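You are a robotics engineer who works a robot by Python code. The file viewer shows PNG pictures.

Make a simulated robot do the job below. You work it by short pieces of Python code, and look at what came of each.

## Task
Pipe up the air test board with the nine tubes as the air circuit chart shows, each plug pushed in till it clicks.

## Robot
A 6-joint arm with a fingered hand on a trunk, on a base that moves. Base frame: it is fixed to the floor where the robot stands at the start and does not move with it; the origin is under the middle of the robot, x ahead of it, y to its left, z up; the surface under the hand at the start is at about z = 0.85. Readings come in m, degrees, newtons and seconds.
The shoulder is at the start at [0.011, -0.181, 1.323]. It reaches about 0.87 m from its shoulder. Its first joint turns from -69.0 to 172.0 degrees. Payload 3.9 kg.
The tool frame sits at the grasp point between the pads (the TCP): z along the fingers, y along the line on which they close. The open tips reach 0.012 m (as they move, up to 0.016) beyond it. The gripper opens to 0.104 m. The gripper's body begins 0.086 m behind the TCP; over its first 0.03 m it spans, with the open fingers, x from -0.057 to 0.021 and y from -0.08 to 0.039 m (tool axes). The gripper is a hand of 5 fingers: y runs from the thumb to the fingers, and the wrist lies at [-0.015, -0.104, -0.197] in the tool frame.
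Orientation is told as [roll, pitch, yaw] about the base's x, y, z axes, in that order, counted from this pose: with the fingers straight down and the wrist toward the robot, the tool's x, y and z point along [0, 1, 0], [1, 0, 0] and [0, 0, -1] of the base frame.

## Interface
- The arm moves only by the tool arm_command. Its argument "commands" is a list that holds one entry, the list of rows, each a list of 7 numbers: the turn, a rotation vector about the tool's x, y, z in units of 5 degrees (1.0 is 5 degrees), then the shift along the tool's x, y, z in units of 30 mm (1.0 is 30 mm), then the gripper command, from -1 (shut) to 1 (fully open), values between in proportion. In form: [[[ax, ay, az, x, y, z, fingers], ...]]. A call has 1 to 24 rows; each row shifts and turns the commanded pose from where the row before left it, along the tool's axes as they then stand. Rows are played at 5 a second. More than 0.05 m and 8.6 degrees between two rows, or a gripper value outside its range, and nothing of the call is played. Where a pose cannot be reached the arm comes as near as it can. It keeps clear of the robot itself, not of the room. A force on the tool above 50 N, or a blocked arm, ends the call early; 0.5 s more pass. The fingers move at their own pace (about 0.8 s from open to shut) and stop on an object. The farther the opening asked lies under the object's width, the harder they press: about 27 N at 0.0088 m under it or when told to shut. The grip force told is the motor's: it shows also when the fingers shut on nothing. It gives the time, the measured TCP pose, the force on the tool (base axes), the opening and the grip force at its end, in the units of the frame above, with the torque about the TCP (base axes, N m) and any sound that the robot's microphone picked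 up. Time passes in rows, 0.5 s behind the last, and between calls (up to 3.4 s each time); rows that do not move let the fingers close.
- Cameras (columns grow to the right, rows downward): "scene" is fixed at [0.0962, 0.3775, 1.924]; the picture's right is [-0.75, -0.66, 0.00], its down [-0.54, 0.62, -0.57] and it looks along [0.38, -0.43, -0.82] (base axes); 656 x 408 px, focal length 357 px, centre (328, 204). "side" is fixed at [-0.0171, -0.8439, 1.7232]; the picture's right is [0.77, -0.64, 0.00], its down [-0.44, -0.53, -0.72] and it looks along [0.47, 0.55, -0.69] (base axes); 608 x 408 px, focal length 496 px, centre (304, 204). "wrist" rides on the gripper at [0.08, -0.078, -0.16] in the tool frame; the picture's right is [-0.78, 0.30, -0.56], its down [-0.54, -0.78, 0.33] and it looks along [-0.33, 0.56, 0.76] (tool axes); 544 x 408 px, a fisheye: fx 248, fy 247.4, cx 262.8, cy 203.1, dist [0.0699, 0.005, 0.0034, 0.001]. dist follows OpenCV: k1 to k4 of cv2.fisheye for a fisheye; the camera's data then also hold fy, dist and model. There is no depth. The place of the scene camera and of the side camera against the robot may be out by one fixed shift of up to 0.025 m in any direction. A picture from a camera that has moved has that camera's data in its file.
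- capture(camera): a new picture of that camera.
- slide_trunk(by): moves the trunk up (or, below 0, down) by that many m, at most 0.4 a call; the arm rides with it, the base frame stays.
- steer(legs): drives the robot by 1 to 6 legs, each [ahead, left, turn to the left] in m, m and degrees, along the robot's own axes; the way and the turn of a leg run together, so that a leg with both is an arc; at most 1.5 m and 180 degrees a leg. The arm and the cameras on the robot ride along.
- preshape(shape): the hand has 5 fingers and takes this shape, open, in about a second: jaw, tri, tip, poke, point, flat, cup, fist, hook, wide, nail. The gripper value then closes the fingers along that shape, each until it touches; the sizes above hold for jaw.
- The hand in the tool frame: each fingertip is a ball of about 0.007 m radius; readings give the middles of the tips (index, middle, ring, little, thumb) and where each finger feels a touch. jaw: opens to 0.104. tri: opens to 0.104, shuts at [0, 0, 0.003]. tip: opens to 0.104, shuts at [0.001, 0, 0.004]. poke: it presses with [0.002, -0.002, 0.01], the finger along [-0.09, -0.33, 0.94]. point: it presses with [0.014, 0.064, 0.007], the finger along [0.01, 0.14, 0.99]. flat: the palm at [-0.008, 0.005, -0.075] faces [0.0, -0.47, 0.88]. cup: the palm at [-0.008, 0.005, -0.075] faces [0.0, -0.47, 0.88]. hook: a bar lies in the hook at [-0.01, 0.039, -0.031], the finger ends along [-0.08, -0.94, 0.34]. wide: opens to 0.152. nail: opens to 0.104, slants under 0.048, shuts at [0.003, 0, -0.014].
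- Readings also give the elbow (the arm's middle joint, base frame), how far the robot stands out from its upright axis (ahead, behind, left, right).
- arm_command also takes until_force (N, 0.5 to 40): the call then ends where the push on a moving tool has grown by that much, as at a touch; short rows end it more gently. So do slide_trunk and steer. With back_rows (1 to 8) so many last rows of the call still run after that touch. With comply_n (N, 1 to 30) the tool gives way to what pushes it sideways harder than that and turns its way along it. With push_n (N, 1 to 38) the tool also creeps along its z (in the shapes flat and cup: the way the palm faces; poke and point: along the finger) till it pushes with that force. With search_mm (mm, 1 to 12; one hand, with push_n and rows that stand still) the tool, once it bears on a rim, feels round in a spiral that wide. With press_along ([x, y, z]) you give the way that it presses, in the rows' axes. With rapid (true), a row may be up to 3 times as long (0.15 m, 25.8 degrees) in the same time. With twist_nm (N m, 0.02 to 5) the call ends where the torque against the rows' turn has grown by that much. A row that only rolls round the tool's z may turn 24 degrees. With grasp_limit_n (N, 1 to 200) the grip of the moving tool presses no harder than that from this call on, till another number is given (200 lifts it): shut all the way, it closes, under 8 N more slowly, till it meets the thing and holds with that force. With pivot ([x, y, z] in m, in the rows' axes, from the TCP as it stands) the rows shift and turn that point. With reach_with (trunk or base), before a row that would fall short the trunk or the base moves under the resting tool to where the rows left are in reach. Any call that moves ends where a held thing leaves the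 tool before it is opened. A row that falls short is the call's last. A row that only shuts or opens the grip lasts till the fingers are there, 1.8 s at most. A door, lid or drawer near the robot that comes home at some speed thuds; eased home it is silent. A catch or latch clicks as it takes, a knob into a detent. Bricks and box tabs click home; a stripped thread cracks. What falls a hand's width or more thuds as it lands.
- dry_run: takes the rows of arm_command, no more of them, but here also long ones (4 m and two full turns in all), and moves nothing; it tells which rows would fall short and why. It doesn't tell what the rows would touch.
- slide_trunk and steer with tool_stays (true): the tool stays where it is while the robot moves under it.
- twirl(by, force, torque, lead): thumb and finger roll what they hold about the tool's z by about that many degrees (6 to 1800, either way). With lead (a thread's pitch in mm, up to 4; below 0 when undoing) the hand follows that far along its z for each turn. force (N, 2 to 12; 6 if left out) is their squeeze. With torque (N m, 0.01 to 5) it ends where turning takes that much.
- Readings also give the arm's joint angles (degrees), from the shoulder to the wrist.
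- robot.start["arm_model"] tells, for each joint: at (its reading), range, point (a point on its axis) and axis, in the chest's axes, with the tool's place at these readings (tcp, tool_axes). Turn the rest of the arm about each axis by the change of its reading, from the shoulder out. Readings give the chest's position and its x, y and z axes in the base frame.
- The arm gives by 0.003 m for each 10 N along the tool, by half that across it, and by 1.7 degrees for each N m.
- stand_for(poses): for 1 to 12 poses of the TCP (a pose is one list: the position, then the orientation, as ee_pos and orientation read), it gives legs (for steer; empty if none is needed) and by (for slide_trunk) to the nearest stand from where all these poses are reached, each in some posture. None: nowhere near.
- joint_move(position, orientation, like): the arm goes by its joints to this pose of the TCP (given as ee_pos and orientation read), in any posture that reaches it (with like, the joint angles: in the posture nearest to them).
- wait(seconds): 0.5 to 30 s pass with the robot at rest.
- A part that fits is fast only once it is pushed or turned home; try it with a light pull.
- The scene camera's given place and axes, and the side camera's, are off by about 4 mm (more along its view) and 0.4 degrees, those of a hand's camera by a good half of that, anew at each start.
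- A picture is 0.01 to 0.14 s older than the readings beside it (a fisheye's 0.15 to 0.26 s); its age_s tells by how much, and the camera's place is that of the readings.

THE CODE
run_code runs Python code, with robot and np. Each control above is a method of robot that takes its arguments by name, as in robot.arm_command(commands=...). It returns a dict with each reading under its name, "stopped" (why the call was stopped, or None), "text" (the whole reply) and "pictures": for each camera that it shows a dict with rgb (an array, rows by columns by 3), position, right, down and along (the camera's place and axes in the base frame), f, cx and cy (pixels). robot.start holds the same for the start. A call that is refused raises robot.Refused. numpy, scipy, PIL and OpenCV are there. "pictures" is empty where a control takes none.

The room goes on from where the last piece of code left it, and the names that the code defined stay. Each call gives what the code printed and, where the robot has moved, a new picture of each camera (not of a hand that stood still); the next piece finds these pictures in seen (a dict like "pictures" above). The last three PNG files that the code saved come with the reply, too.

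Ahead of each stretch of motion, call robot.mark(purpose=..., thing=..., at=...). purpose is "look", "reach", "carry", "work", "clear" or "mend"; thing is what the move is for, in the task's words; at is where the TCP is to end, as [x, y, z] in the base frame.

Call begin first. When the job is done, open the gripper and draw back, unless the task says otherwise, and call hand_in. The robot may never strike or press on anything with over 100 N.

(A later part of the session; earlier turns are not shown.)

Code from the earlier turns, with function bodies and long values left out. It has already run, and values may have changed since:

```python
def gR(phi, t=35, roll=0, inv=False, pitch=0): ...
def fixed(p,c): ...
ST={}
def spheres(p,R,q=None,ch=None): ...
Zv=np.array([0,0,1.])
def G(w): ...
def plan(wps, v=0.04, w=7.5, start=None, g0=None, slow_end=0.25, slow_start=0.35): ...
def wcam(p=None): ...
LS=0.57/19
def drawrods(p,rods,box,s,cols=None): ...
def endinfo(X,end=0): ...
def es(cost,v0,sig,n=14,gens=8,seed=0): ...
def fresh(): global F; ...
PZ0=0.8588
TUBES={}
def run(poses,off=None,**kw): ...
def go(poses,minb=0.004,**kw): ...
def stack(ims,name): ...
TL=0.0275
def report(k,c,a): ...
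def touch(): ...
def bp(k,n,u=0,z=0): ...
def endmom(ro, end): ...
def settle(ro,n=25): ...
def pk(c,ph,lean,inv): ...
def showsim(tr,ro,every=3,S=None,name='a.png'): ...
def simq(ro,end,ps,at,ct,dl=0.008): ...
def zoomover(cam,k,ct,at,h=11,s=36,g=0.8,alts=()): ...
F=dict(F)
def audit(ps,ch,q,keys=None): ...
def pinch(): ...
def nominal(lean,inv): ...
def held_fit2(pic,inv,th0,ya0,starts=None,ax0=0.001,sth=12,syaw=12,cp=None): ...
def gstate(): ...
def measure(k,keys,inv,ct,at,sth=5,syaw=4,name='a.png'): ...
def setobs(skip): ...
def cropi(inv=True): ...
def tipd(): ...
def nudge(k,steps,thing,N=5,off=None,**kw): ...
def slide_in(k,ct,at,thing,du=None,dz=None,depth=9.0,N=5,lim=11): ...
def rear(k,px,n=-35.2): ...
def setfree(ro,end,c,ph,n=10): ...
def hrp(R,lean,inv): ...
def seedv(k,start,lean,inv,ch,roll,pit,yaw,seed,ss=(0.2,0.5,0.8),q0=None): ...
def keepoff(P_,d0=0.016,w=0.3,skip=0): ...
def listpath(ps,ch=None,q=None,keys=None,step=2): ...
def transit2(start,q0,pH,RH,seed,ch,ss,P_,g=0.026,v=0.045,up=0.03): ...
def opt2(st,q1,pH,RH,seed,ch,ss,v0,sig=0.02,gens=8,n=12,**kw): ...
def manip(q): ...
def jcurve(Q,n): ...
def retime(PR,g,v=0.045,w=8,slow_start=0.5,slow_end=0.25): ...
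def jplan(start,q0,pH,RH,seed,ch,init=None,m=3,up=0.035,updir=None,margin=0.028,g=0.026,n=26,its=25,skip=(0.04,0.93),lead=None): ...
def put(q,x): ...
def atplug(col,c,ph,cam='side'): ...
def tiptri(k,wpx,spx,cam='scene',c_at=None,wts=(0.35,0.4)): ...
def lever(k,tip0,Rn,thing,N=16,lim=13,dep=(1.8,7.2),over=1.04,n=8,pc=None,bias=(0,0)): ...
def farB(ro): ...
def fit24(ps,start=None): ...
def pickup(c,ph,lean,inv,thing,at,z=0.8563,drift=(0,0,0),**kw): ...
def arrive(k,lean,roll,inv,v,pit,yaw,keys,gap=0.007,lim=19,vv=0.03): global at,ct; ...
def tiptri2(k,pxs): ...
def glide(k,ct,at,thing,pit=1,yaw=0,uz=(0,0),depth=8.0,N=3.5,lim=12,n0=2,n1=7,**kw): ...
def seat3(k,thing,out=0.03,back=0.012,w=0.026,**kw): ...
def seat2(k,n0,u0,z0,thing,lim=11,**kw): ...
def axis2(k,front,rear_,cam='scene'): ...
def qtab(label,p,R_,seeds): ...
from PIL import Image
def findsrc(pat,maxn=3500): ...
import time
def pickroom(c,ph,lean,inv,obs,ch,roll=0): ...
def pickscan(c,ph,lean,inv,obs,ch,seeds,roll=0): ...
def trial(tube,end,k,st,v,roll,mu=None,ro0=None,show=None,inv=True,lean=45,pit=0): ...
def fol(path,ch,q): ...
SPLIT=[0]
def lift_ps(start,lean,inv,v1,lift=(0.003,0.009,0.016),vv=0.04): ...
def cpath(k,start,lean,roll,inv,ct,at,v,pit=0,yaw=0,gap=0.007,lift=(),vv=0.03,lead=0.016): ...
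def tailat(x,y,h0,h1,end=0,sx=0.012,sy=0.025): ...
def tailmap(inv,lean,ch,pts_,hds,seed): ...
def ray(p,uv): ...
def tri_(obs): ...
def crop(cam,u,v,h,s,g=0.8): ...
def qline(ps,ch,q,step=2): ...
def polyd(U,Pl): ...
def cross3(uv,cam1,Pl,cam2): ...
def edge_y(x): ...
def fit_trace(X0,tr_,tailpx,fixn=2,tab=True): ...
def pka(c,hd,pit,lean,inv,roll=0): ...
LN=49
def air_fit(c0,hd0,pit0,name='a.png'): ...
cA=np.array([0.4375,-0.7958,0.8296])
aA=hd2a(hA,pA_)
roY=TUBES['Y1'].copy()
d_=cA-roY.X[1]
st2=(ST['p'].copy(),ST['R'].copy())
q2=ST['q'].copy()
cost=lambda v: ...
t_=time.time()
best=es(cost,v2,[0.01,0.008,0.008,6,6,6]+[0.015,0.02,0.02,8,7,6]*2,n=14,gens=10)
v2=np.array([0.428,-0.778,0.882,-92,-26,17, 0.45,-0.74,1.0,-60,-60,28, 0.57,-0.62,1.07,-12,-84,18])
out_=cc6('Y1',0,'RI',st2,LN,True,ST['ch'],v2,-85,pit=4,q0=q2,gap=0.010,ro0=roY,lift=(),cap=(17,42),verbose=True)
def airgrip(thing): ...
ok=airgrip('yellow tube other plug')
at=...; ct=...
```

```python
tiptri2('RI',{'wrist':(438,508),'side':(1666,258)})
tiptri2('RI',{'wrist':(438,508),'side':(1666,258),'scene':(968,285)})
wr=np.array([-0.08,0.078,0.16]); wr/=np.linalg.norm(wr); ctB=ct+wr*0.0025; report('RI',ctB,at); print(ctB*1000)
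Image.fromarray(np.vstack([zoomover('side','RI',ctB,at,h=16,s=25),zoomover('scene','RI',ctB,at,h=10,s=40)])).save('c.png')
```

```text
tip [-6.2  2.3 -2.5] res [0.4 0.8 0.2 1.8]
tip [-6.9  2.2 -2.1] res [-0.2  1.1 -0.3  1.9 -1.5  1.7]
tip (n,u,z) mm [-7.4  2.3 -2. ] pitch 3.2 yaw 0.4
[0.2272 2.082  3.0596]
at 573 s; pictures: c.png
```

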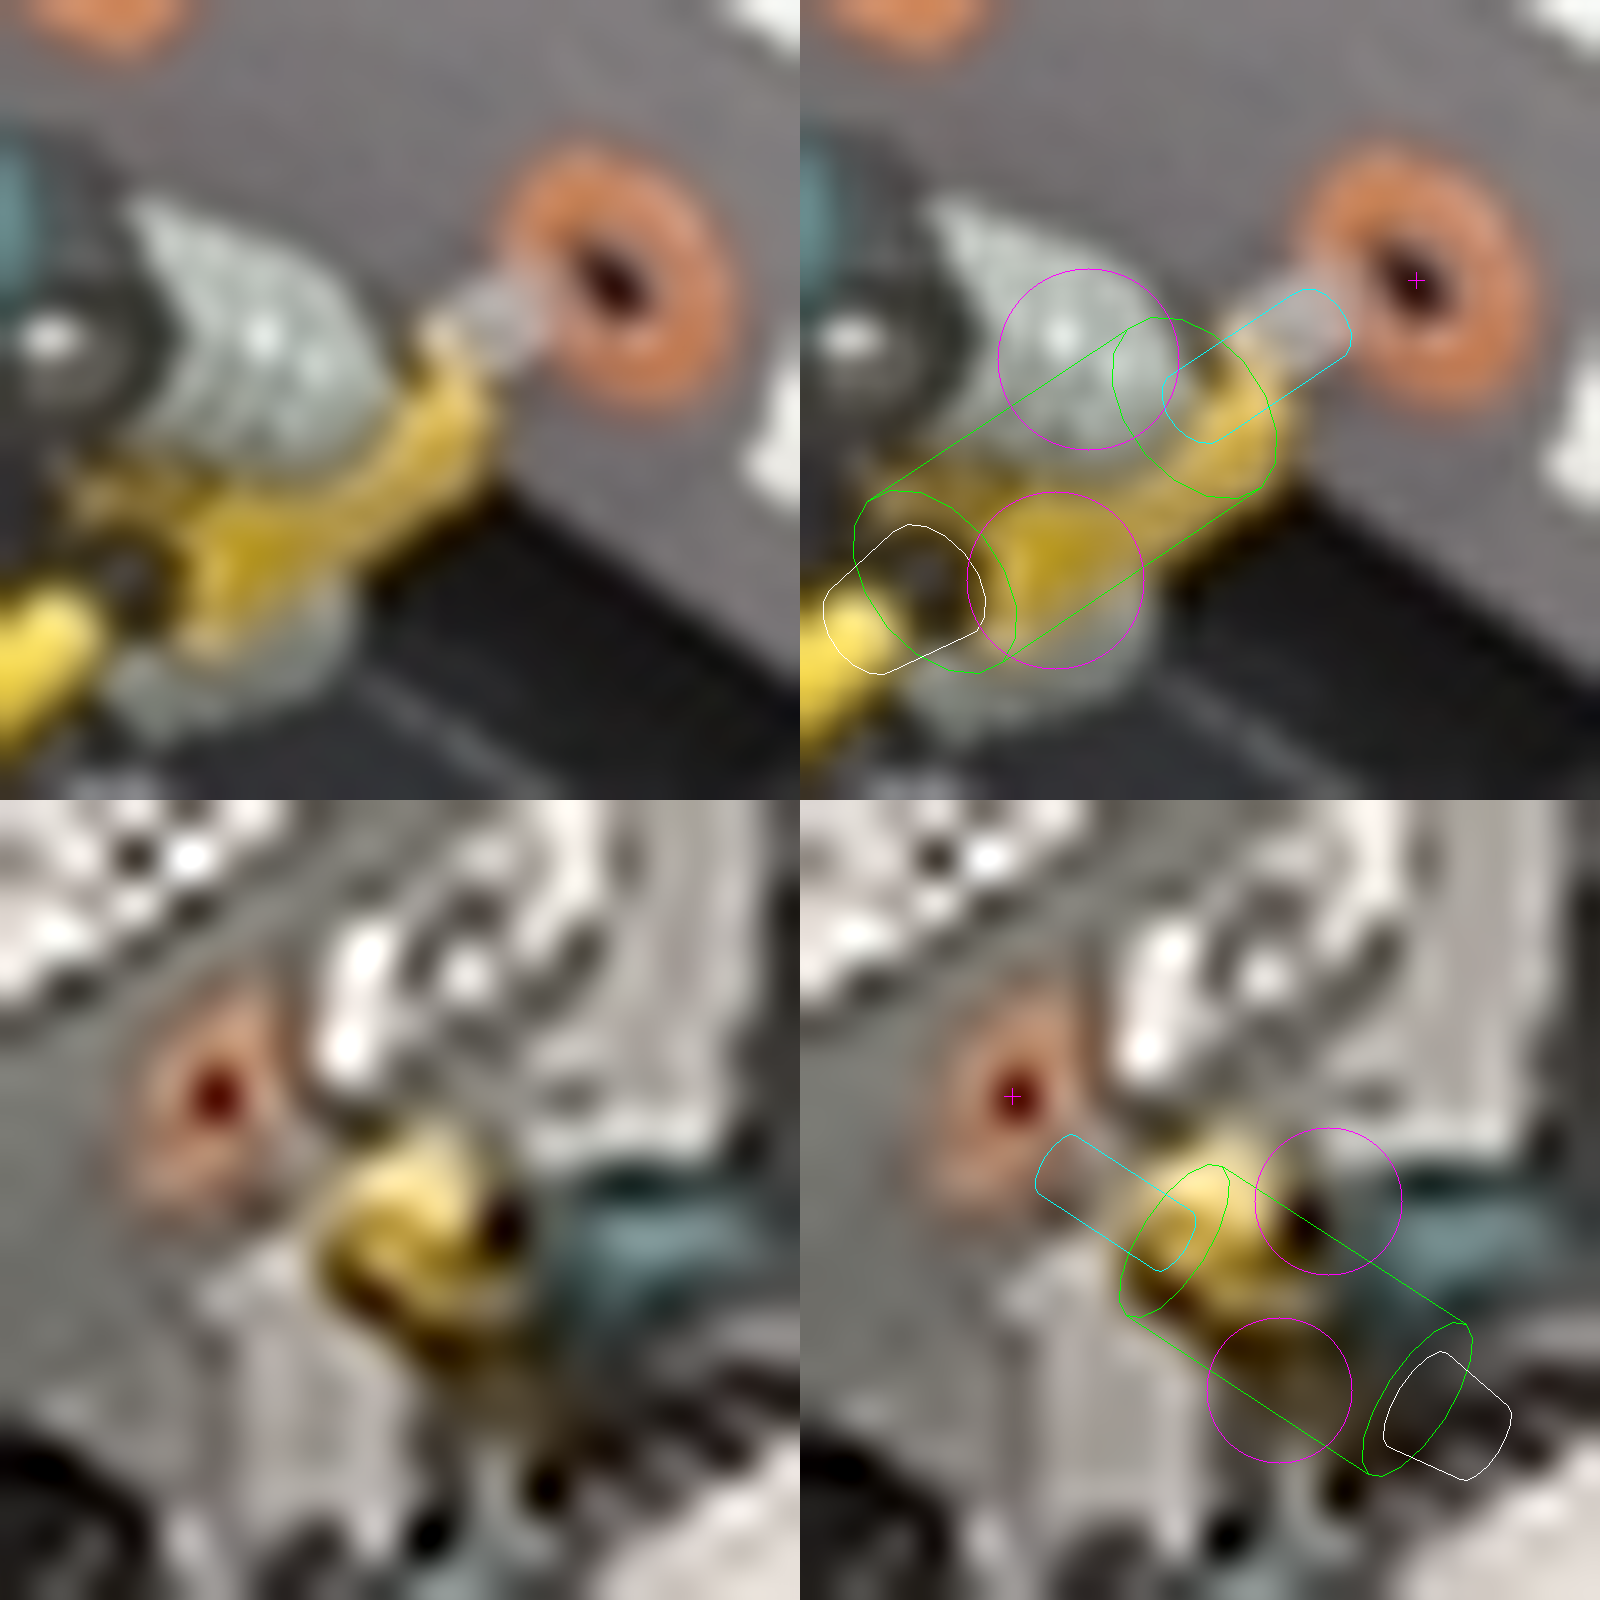

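```python
def settip(k,tip,at): return ST['R'].T@(bp(k,*tip)-ST['p'])-at*TL
ct=settip('RI',(-7.2,1.8,-1.1),at); print(ct*1000)
r=glide('RI',ct,at,'yellow plug in RIGHT CLAMP IN',pit=2,yaw=0,uz=(0,0.2),depth=8.0,N=4.0,lim=14,n0=3)
if r:
    print(r['stopped']); gstate(); ct2,at2=measure('RI',['SU','SD','A4','B4'],True,ct,at); report('RI',ct,at2)
    Image.fromarray(np.vstack([zoomover('side','RI',ct,at2,h=16,s=25),zoomover('scene','RI',ct,at2,h=10,s=40)])).save('c.png')
```

```text
[0.3489 1.1532 3.5051]
rows 10 ikerr 0.0000 limit margin 28 maxdq 1 board 0.017 table 0.113 min j4 83 min|j6| 85 end [49, 5, 83, -25, -85, -143]
t 574.5 p [0.6374, -0.5314, 1.1104] o [-76.2, 84.3, 58.8] F [0.0, 0.4, -0.1] w 0.0 0.0 q [48, 5, 86, -26, -87, -144] | touch: [[-0.0043, 0.019, -0.0169], [-0.0096, 0.0188, -0.0234], -, -, -] / joints allow a turn about the tool's z of: [100.0, -50.0] / stops so far: 1, the hardest at 84 N / stopped in row 6: the held thing left the tool; the commanded pose is now the measured one
   off goal mm [-10.9  -1.   -0.5] deg [0.1 0.3 0.1]
stopped in row 6: the held thing left the tool; the commanded pose is now the measured one
t 574.5 w 0.0 g 0.0 tips 16.0 [ 1.6 10.9  5.9] [-0.8 -5.1  2.9] [[-0.0043, 0.019, -0.0169], [-0.0096, 0.0188, -0.0234], -, -, -]
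t 575.1 w 0.0 g 14.1 tips 8.9 [1.9 6.7 6. ] [-0.7 -2.2  3. ] [[-0.0024, 0.0153, -0.0213], [-0.0082, 0.0155, -0.0261], -, -, -]
hand [ 0.6378 -0.53    1.1106] shift [ 0.2  1.2 -0.2] ['SD']
held [-1.6  0.6  5.9 48.8  0.3 25.4] cost 0.158 [(1.0, 49.0, 0.2), (1.02, 48.2, 0.1), (1.02, 49.6, 1.1), (1.02, 48.6, -0.3)]
tip (n,u,z) mm [ 0.6 -0.6  0.7] pitch 2.3 yaw -0.4
tip (n,u,z) mm [-2.5 -0.4  0. ] pitch 2.3 yaw -0.4
at 576 s; pictures: scene, wrist, side, b.png, a.png, c.png
```

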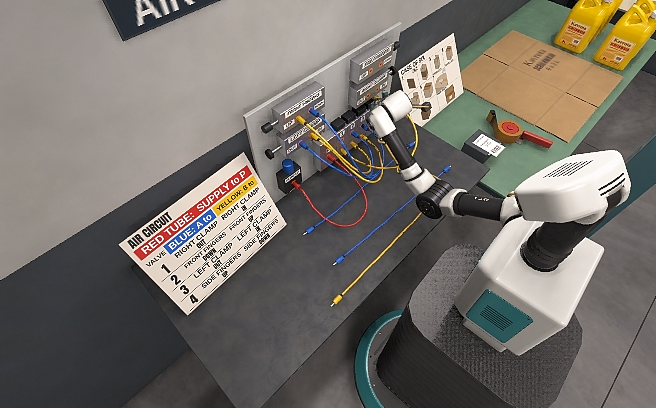

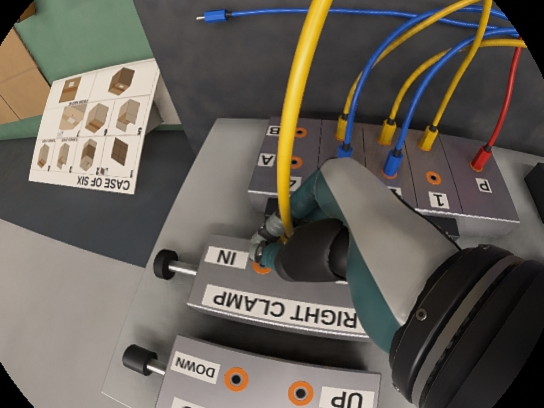

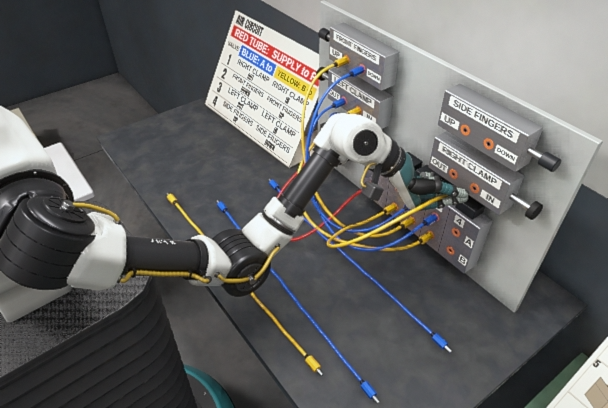

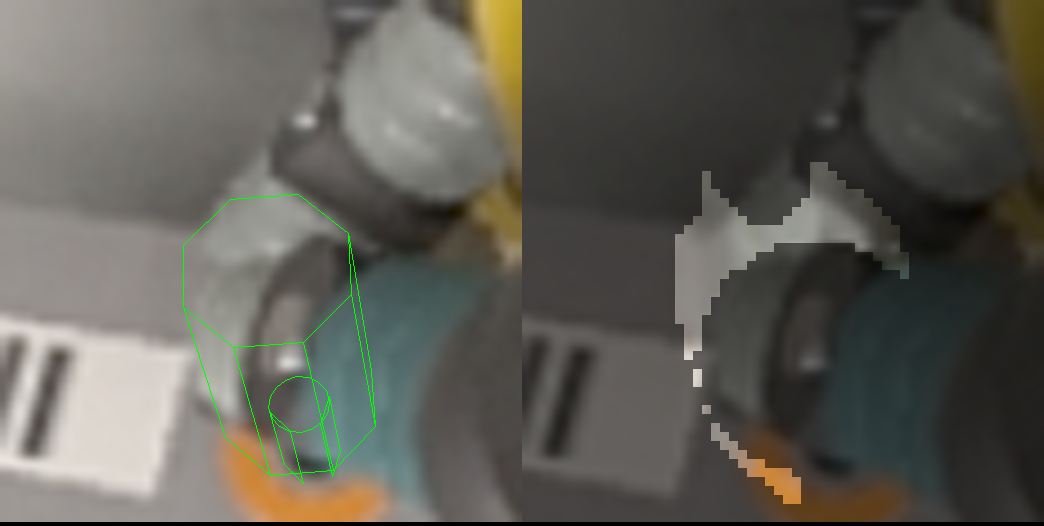

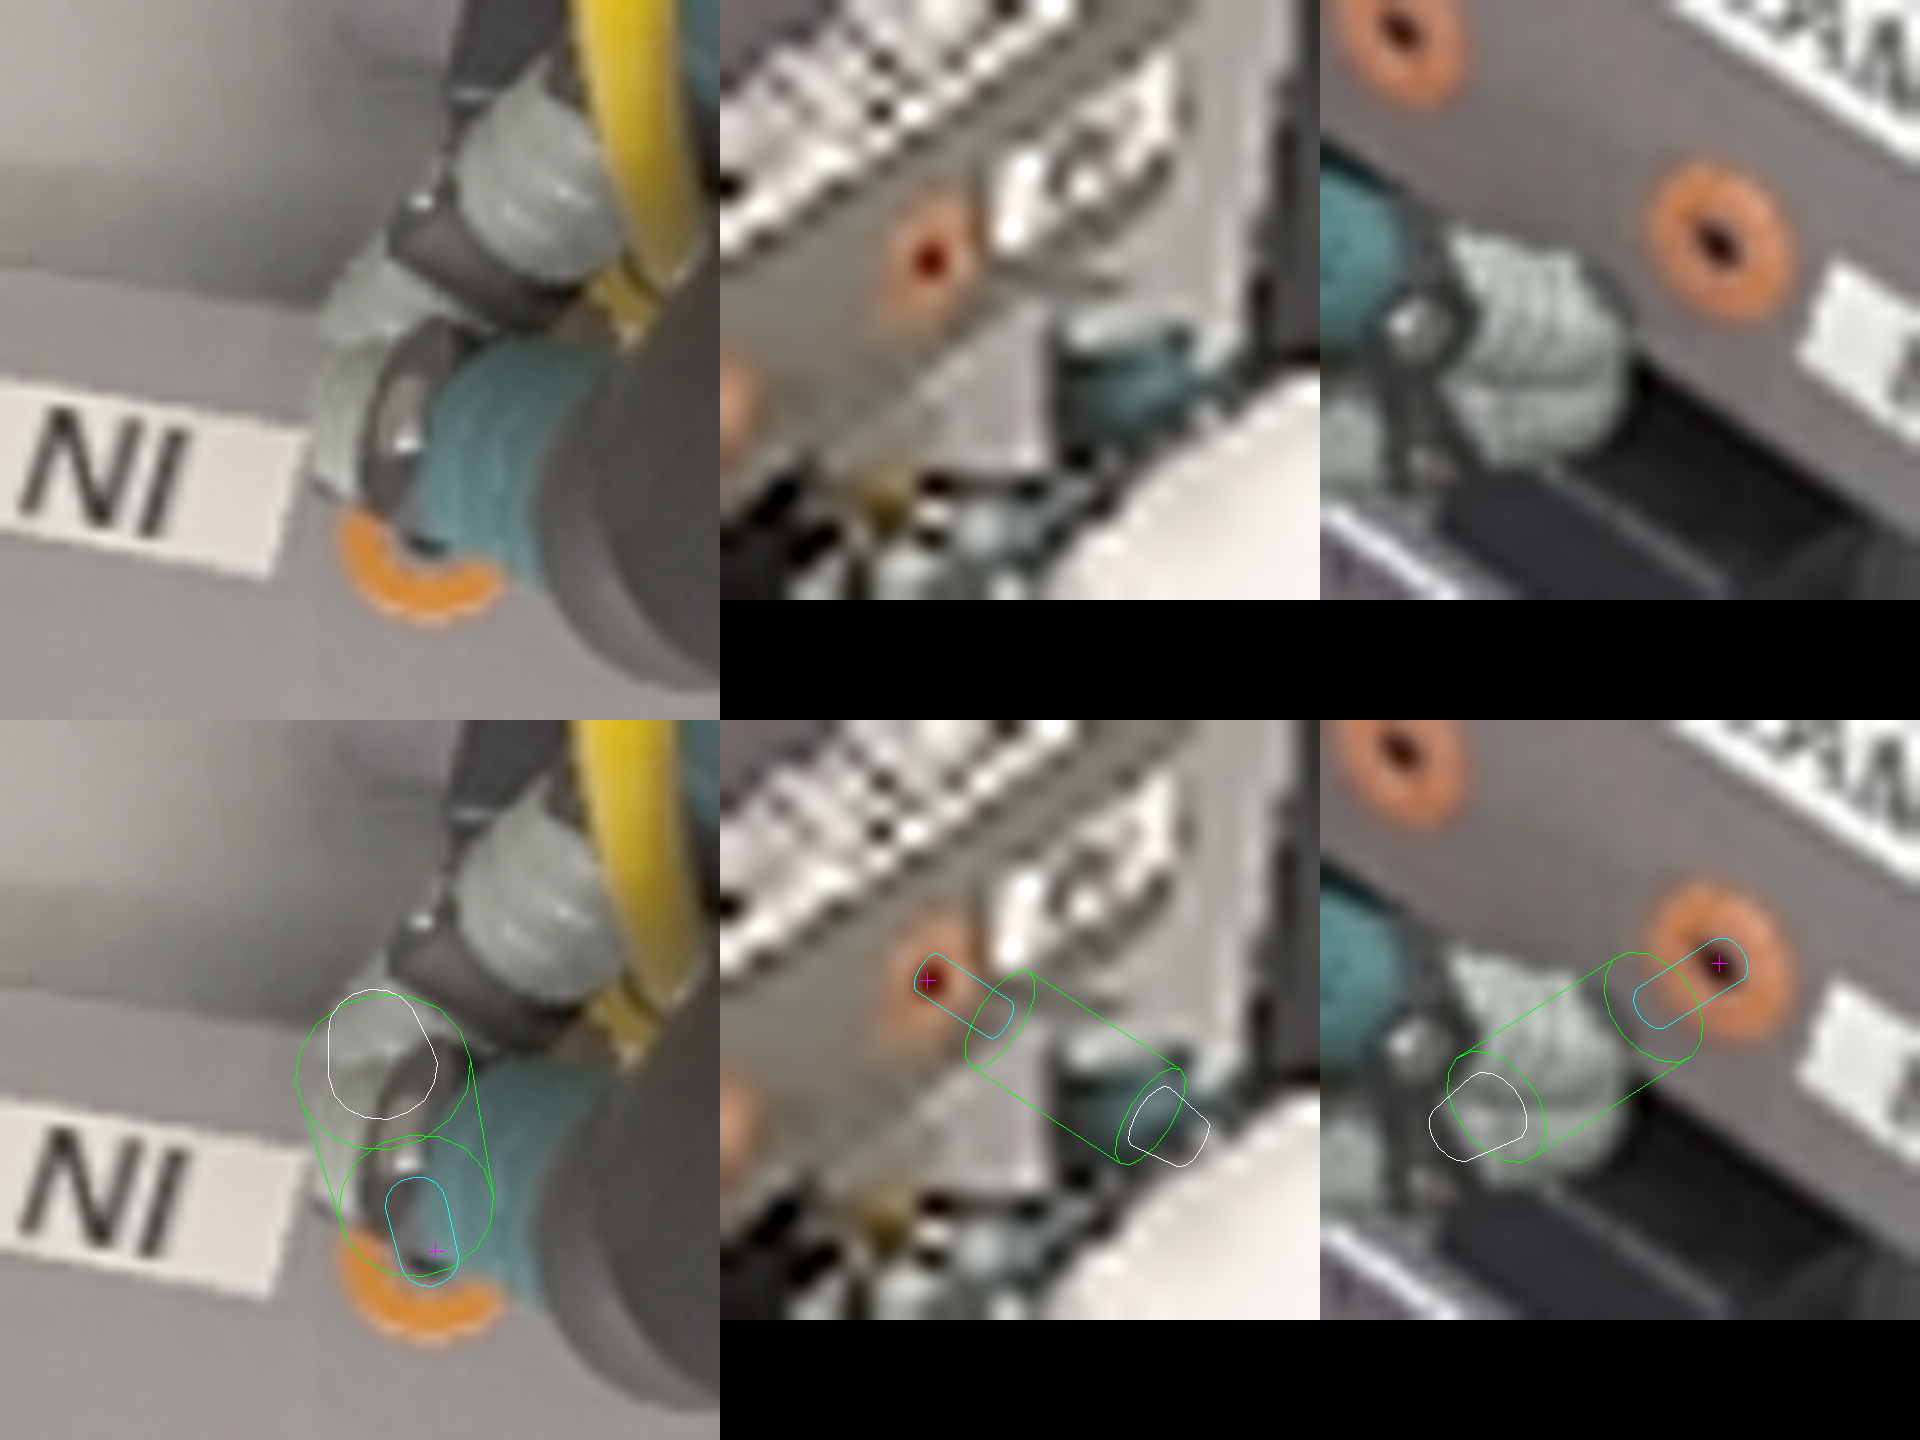

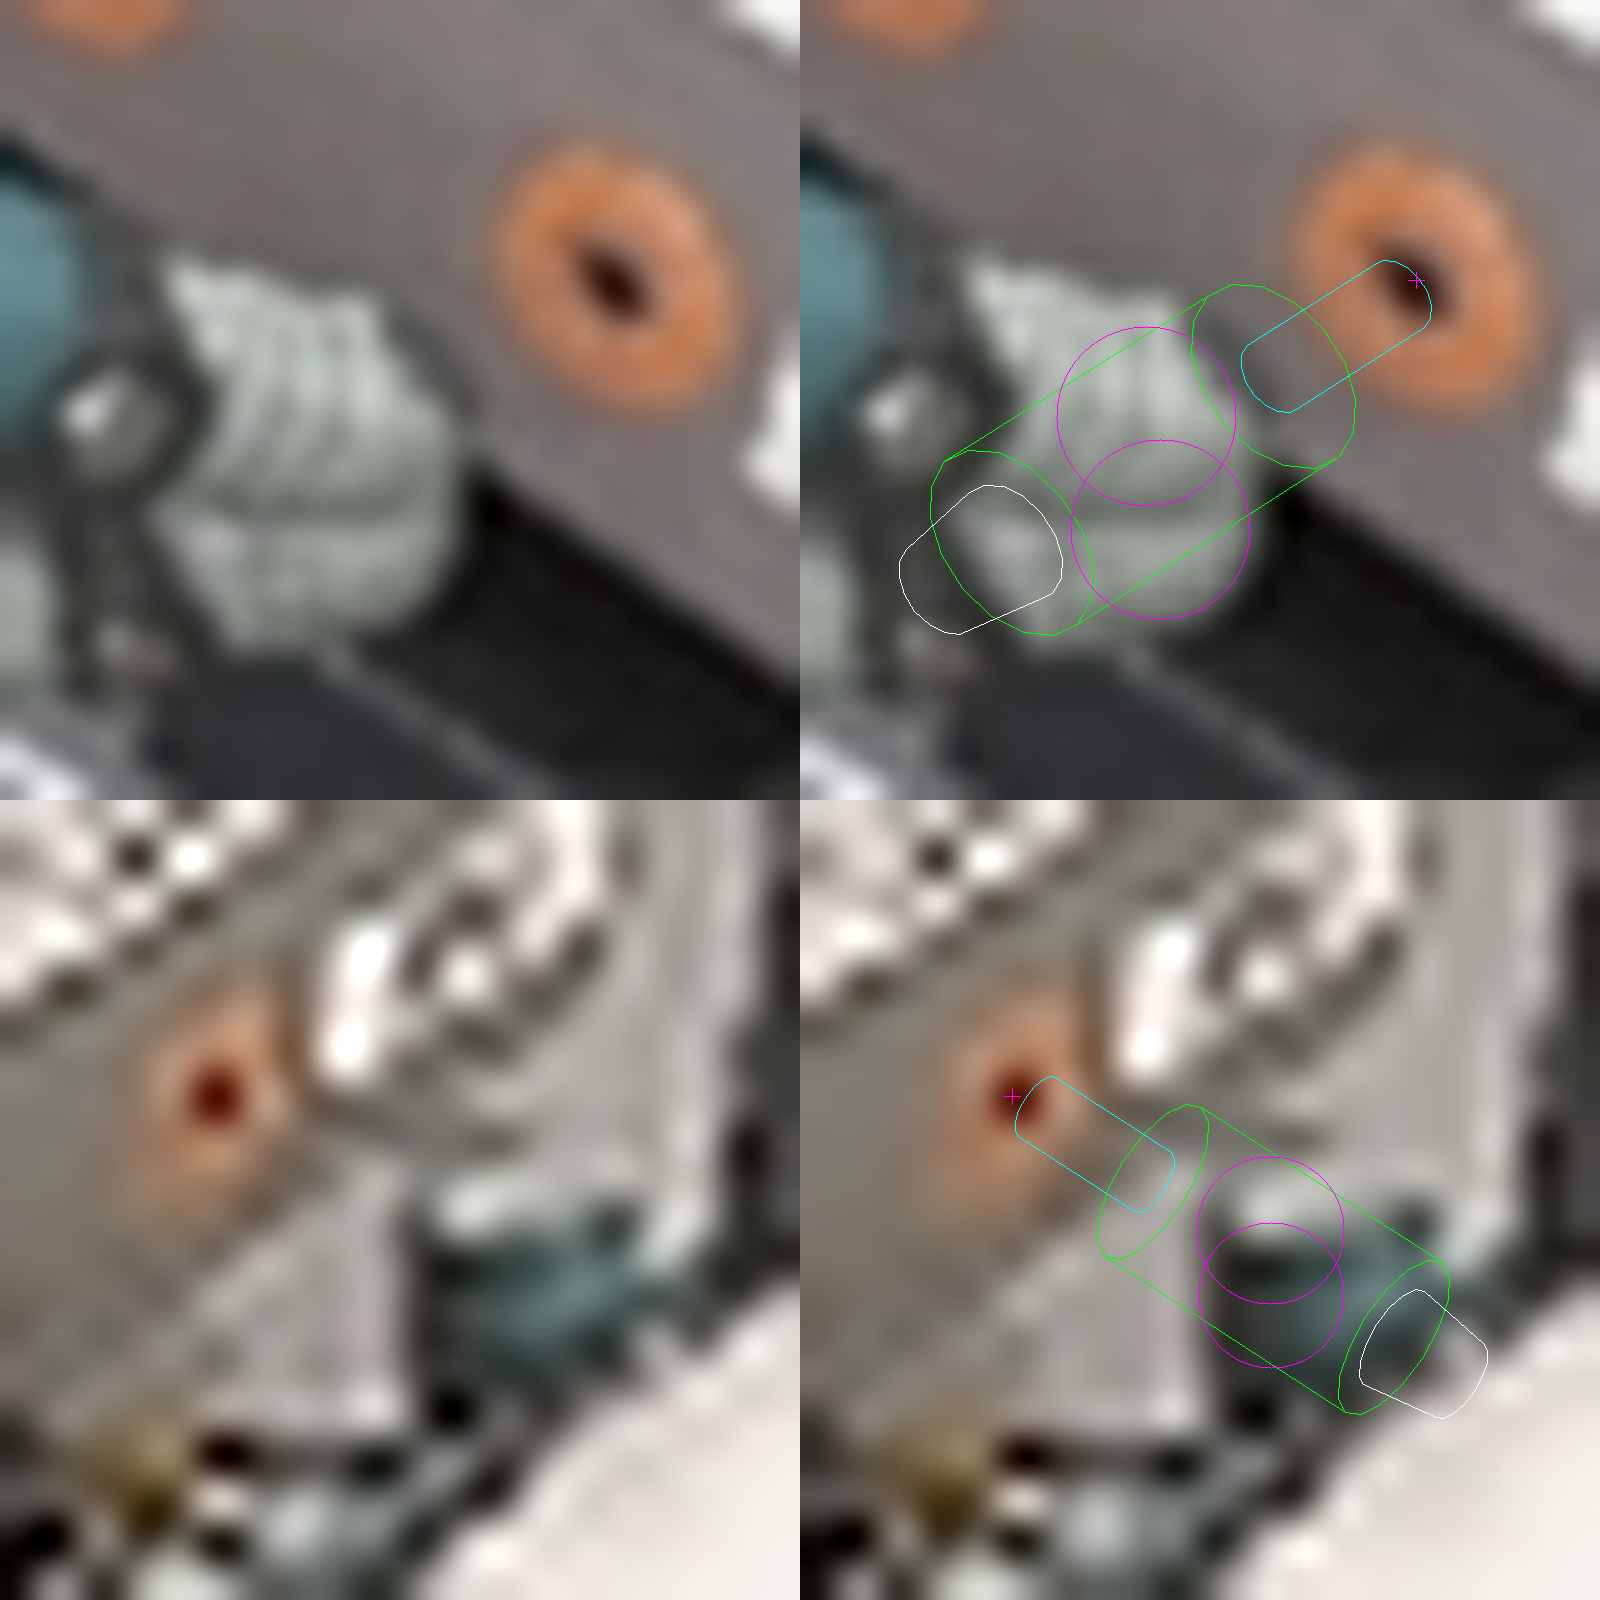

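```python
fresh(); sc_,sd_=fixed(F['scene'],'scene'),fixed(F['side'],'side'); wc=wcam(F['wrist'])
Image.fromarray(np.hstack([crop('wrist',285,230,50,8,0.6),crop('side',440,195,40,10,0.7)])).save('a.png')
Image.fromarray(np.hstack([crop('side',385,225,80,5,0.8),crop('scene',385,135,50,8,0.8)])).save('b.png')
print(robot.wait.__name__ if False else '',ST['r']['fingertips'],touch(),ST['p'],hrp(ST['R'],49,True))
```

```text
[[0.0019, 0.0067, 0.006], [-0.0089, -0.0044, -0.0534], [-0.025, -0.007, -0.0578], [-0.0362, -0.0072, -0.0642], [-0.0007, -0.0022, 0.003]] [[-0.0024, 0.0153, -0.0213], [-0.0082, 0.0155, -0.0261], -, -, -] [ 0.6378 -0.53    1.1106] (np.float64(-4.2226586949215825), np.float64(-84.96963468249068), np.float64(2.5908599021780527))
at 578 s; pictures: a.png, b.png
```

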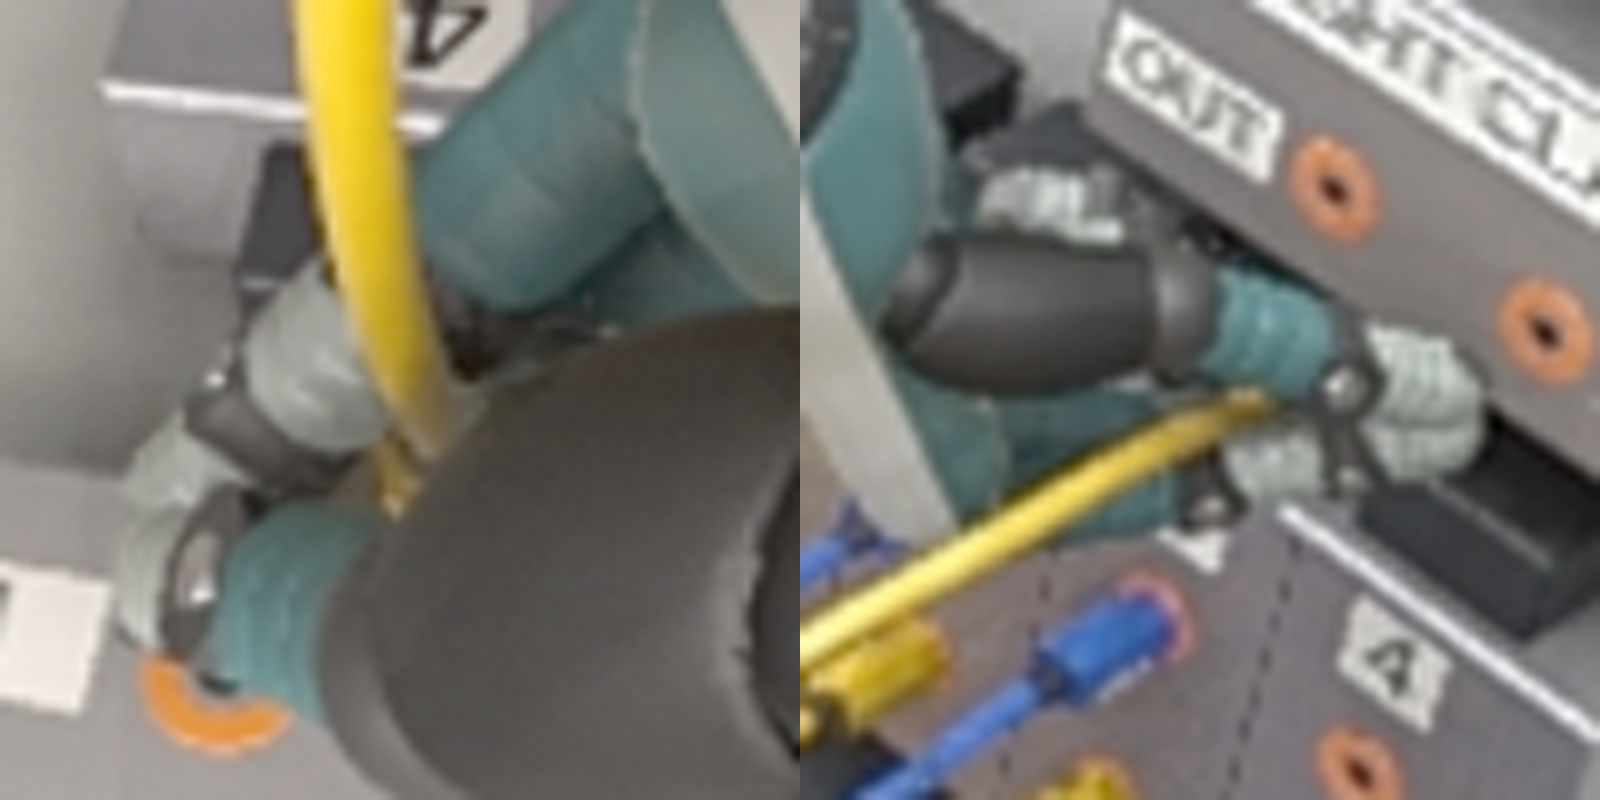

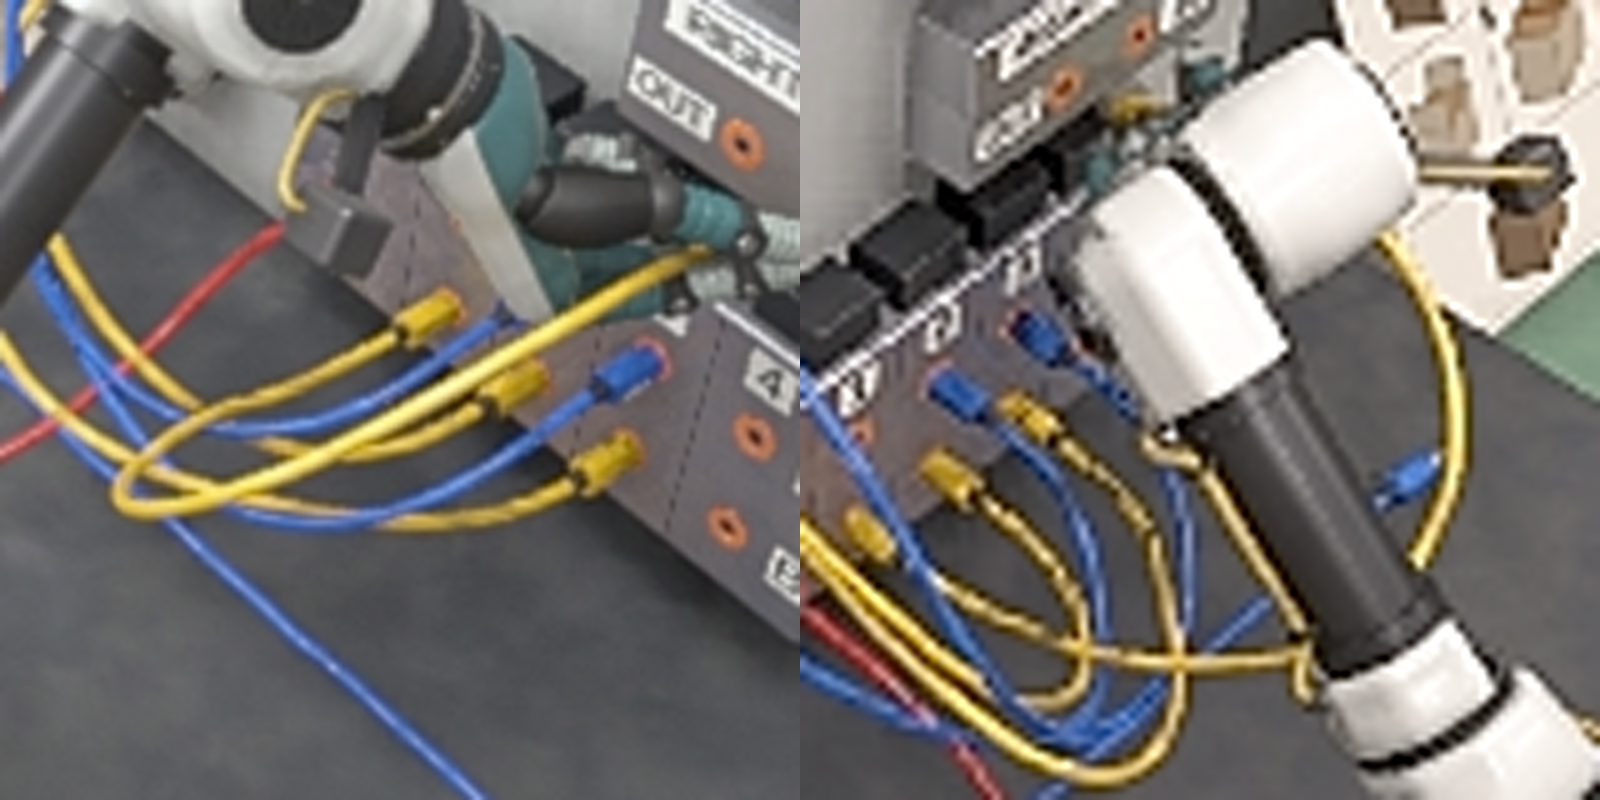

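```python
roR=out_[1].copy(); setobs('Y1')
ctW=np.array([-0.016,0.006,-0.022]); atW=np.array([-np.cos(np.radians(20)),0,np.sin(np.radians(20))])
roR.hold(0,ST['p']+ST['R']@ctW,ST['R']@atW); settle(roR,30); print(hrp(ST['R'],20,True),(endmom(roR,0)*1000).round())
Image.fromarray(np.hstack([drawrods(sd_,[roR.X],(300,140,500,300),4),drawrods(sc_,[roR.X],(320,90,445,170),8)[:640,:1000]])).save('b.png')
def setdown(pe,he,mids):
    Re=gR(he,28,0,True); wp=[(np.array(m[:3]),gR(m[3],20,m[4],True,pitch=m[5]),-1) for m in mids]+[(np.array(pe)+Zv*0.03,Re,-1),(np.array(pe),Re,-1)]
    return plan(wp,v=0.03,w=6.5,g0=-1)
for pe,he in (((0.455,-0.60,0.868),-60),((0.44,-0.65,0.868),-68)):
    psD=setdown(pe,he,[(0.575,-0.56,1.07,8,-70,8),(0.49,-0.62,0.98,-30,-35,12)])
    ro_,tr_,Ms_=simq(roR,0,psD,atW,ctW,dl=0.01); print(len(psD),Ms_.round().T.tolist()); audit(psD,ST['ch'],ST['q'],keys=[k for k in TUBES if k!='Y1']); qline(psD,ST['ch'],ST['q'],4)
    for mu in (0.2,0.3,0.42):
        r2=ro_.copy(); r2.mu=mu; r2.r[0]=0.007; r2.fix={k:v for k,v in r2.fix.items() if k>2}; settle(r2,120); print(' mu',mu,endinfo(r2.X,0).round(3))
showsim(tr_,ro_,every=2,S=spheres(*psD[-1][:2]))
```

```text
(np.float64(24.761926461304437), np.float64(-86.85396003703904), np.float64(4.703674494512382)) [ 10. -21.  -0.]
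19 [[3.0, 5.0, 8.0, 10.0, 12.0, 14.0, 16.0, 18.0, 19.0, 20.0, 22.0, 23.0, 24.0, 25.0, 25.0, 25.0, 24.0, 20.0, 17.0], [-22.0, -21.0, -20.0, -18.0, -17.0, -16.0, -14.0, -12.0, -10.0, -8.0, -6.0, -3.0, 0.0, 3.0, 7.0, 10.0, 13.0, 14.0, 14.0]]
rows 19 err 0.0000 margin 9 maxdq 10 board 0.034 table 0.019 plugs 0.085 j2 6 j4 87 end [-11, 60, 108, 40, -44, -16] {}
0 [ 0.63 -0.53  1.1 ] [47, 6, 87, -24, -89, -141] e0.000 m0.44
4 [ 0.57 -0.57  1.06] [43, 15, 93, -10, -103, -118] e0.000 m0.41
8 [ 0.52 -0.6   1.01] [35, 29, 99, 14, -105, -88] e0.000 m0.31
12 [ 0.48 -0.61  0.96] [18, 48, 107, 39, -87, -53] e0.000 m0.22
16 [ 0.46 -0.6   0.9 ] [-9, 65, 111, 44, -48, -18] e0.000 m0.13
 mu 0.2 [   0.305   -0.717    0.858 -106.332]
 mu 0.3 [  0.358  -0.703   0.858 -86.071]
 mu 0.42 [  0.431  -0.643   0.858 -58.915]
20 [[3.0, 5.0, 8.0, 10.0, 12.0, 14.0, 16.0, 17.0, 19.0, 20.0, 21.0, 22.0, 23.0, 23.0, 24.0, 24.0, 24.0, 23.0, 19.0, 17.0], [-22.0, -21.0, -20.0, -19.0, -17.0, -16.0, -14.0, -12.0, -11.0, -9.0, -7.0, -5.0, -2.0, 0.0, 3.0, 5.0, 8.0, 10.0, 11.0, 11.0]]
rows 20 err 0.0000 margin 9 maxdq 16 board 0.034 table 0.019 plugs 0.085 j2 6 j4 87 end [-18, 69, 104, 36, -36, -1] {}
0 [ 0.63 -0.53  1.1 ] [47, 6, 87, -24, -89, -141] e0.000 m0.44
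4 [ 0.57 -0.57  1.06] [43, 15, 93, -10, -103, -119] e0.000 m0.41
8 [ 0.52 -0.6   1.01] [35, 28, 99, 13, -105, -89] e0.000 m0.32
12 [ 0.48 -0.63  0.96] [18, 48, 105, 38, -88, -54] e0.000 m0.22
16 [ 0.45 -0.64  0.91] [-12, 73, 108, 45, -47, -13] e0.000 m0.07
 mu 0.2 [   0.334   -0.732    0.858 -100.462]
 mu 0.3 [  0.384  -0.712   0.858 -81.125]
 mu 0.42 [  0.428  -0.679   0.858 -63.943]
at 578 s; pictures: b.png, a.png
```

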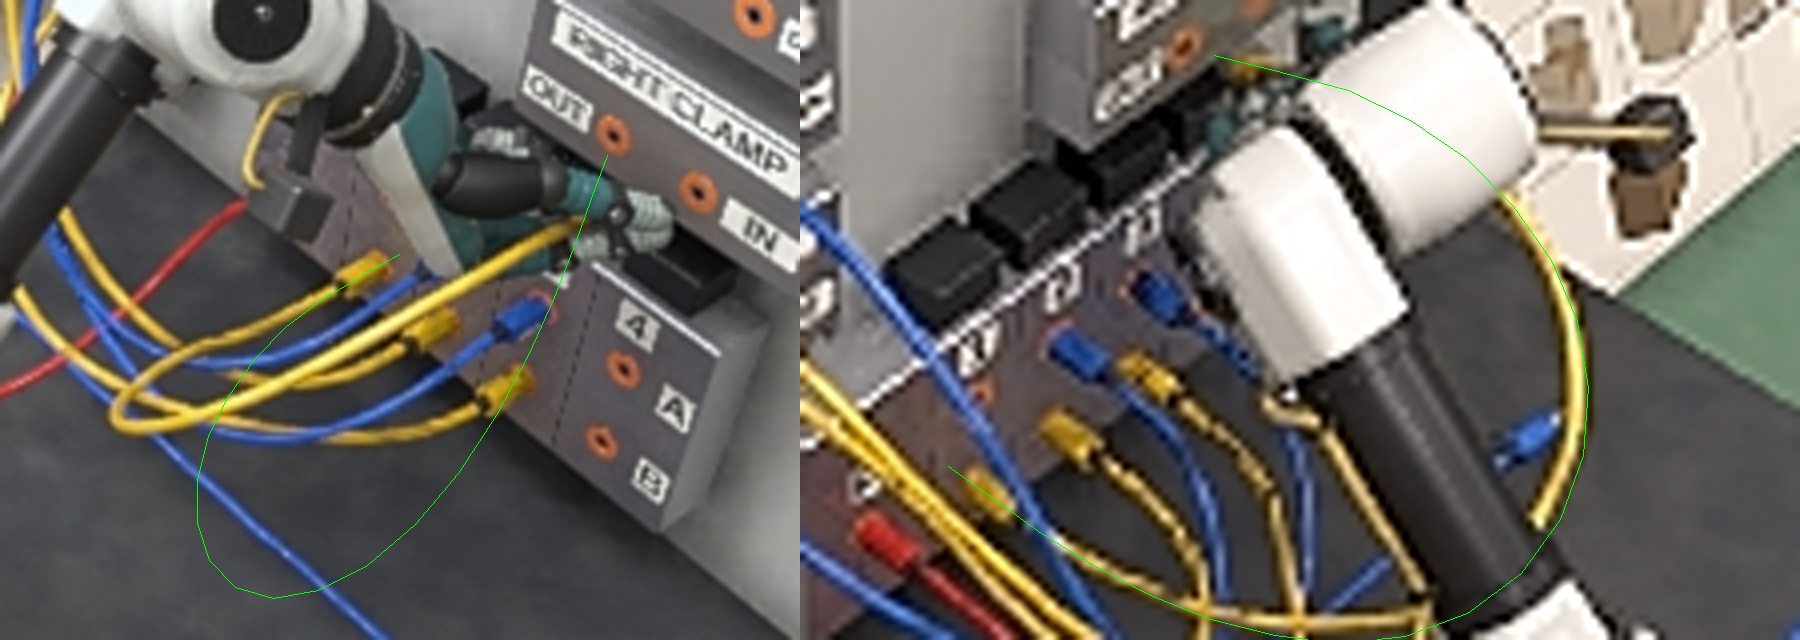

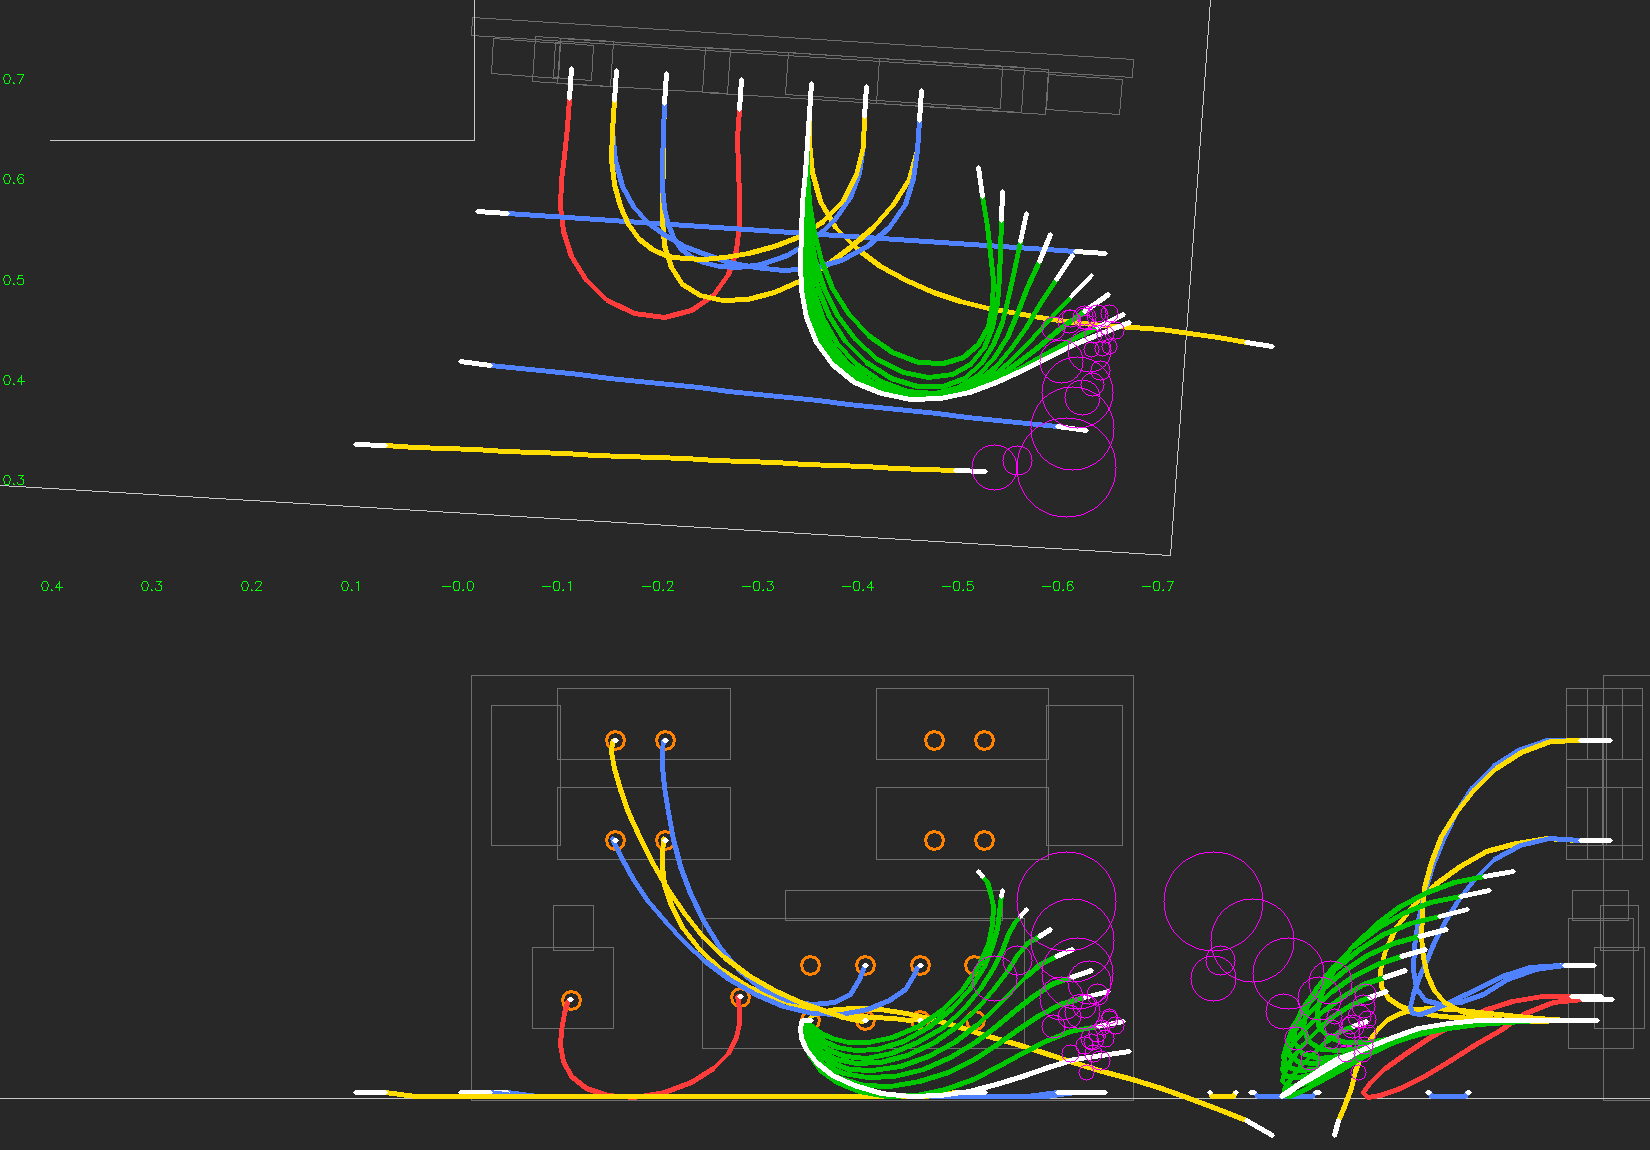

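```python
ctW=np.array([-0.016,0.004,-0.018]); atW=nominal(48,True)[1]; roR=out_[1].copy(); roR.hold(0,ST['p']+ST['R']@ctW,ST['R']@atW); settle(roR,30)
cD=np.array([0.468,-0.605,PZ0]); hD=-60; pD,RD=pk(cD,hD,46,True); pD=pD+Zv*0.004
wp=[(np.array(m[:3]),gR(m[3],48,m[4],True,pitch=m[5]),-1) for m in [(0.58,-0.555,1.085,-10,-80,10),(0.50,-0.61,0.98,-45,-40,18)]]+[(pD+Zv*0.035,gR(hD,46,-4,True,pitch=5),-1),(pD,RD,-1)]
psD=plan(wp,v=0.03,w=7,g0=-1); print(len(psD),simq(roR,0,psD,atW,ctW,dl=0.01)[2].round().T.tolist()); audit(psD,ST['ch'],ST['q'],keys=[k for k in TUBES if k!='Y1']); qline(psD,ST['ch'],ST['q'],4)
robot.mark(purpose='mend',thing='yellow tube other plug: set down to grip anew',at=[float(x) for x in pD])
r=go(psD,grasp_limit_n=8); gstate()
```

```text
17 [[13.0, 14.0, 17.0, 19.0, 21.0, 23.0, 25.0, 26.0, 27.0, 28.0, 29.0, 29.0, 29.0, 28.0, 27.0, 26.0, 24.0], [-17.0, -15.0, -13.0, -11.0, -9.0, -7.0, -5.0, -3.0, -0.0, 2.0, 5.0, 7.0, 10.0, 12.0, 14.0, 15.0, 15.0]]
rows 17 err 0.0000 margin 28 maxdq 9 board 0.038 table 0.013 plugs 0.085 j2 7 j4 89 end [-10, 46, 107, 11, -41, -19] {}
0 [ 0.62 -0.54  1.1 ] [45, 7, 89, -24, -87, -141] e0.000 m0.44
4 [ 0.55 -0.58  1.05] [29, 16, 104, -16, -85, -112] e0.000 m0.40
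8 [ 0.51 -0.6   0.99] [16, 26, 109, -6, -78, -77] e0.000 m0.34
12 [ 0.48 -0.61  0.93] [0, 40, 112, 6, -62, -41] e0.000 m0.26
16 [ 0.47 -0.6   0.86] [-10, 46, 107, 11, -41, -19] e0.000 m0.26
rows 17 ikerr 0.0000 limit margin 28 maxdq 9 board 0.038 table 0.013 min j4 89 min|j6| 41 end [-10, 46, 107, 11, -41, -19]
t 582.4 p [0.4675, -0.6042, 0.8632] o [-46.0, 0.1, 29.9] F [-0.6, -0.7, 0.2] w 0.0 8.2 q [-9, 45, 108, 11, -42, -20] | joints allow a turn about the tool's z of: [200.0, -130.0] / stops so far: 1, the hardest at 84 N
   off goal mm [-0.2 -0.7 -1.1] deg [-0.   0.1 -0.1]
t 582.4 w 0.0 g 8.2 tips 8.4 [1.6 6.1 4.9] [-0.9 -2.3  2.9] None
at 583 s; pictures: scene, wrist, side
```

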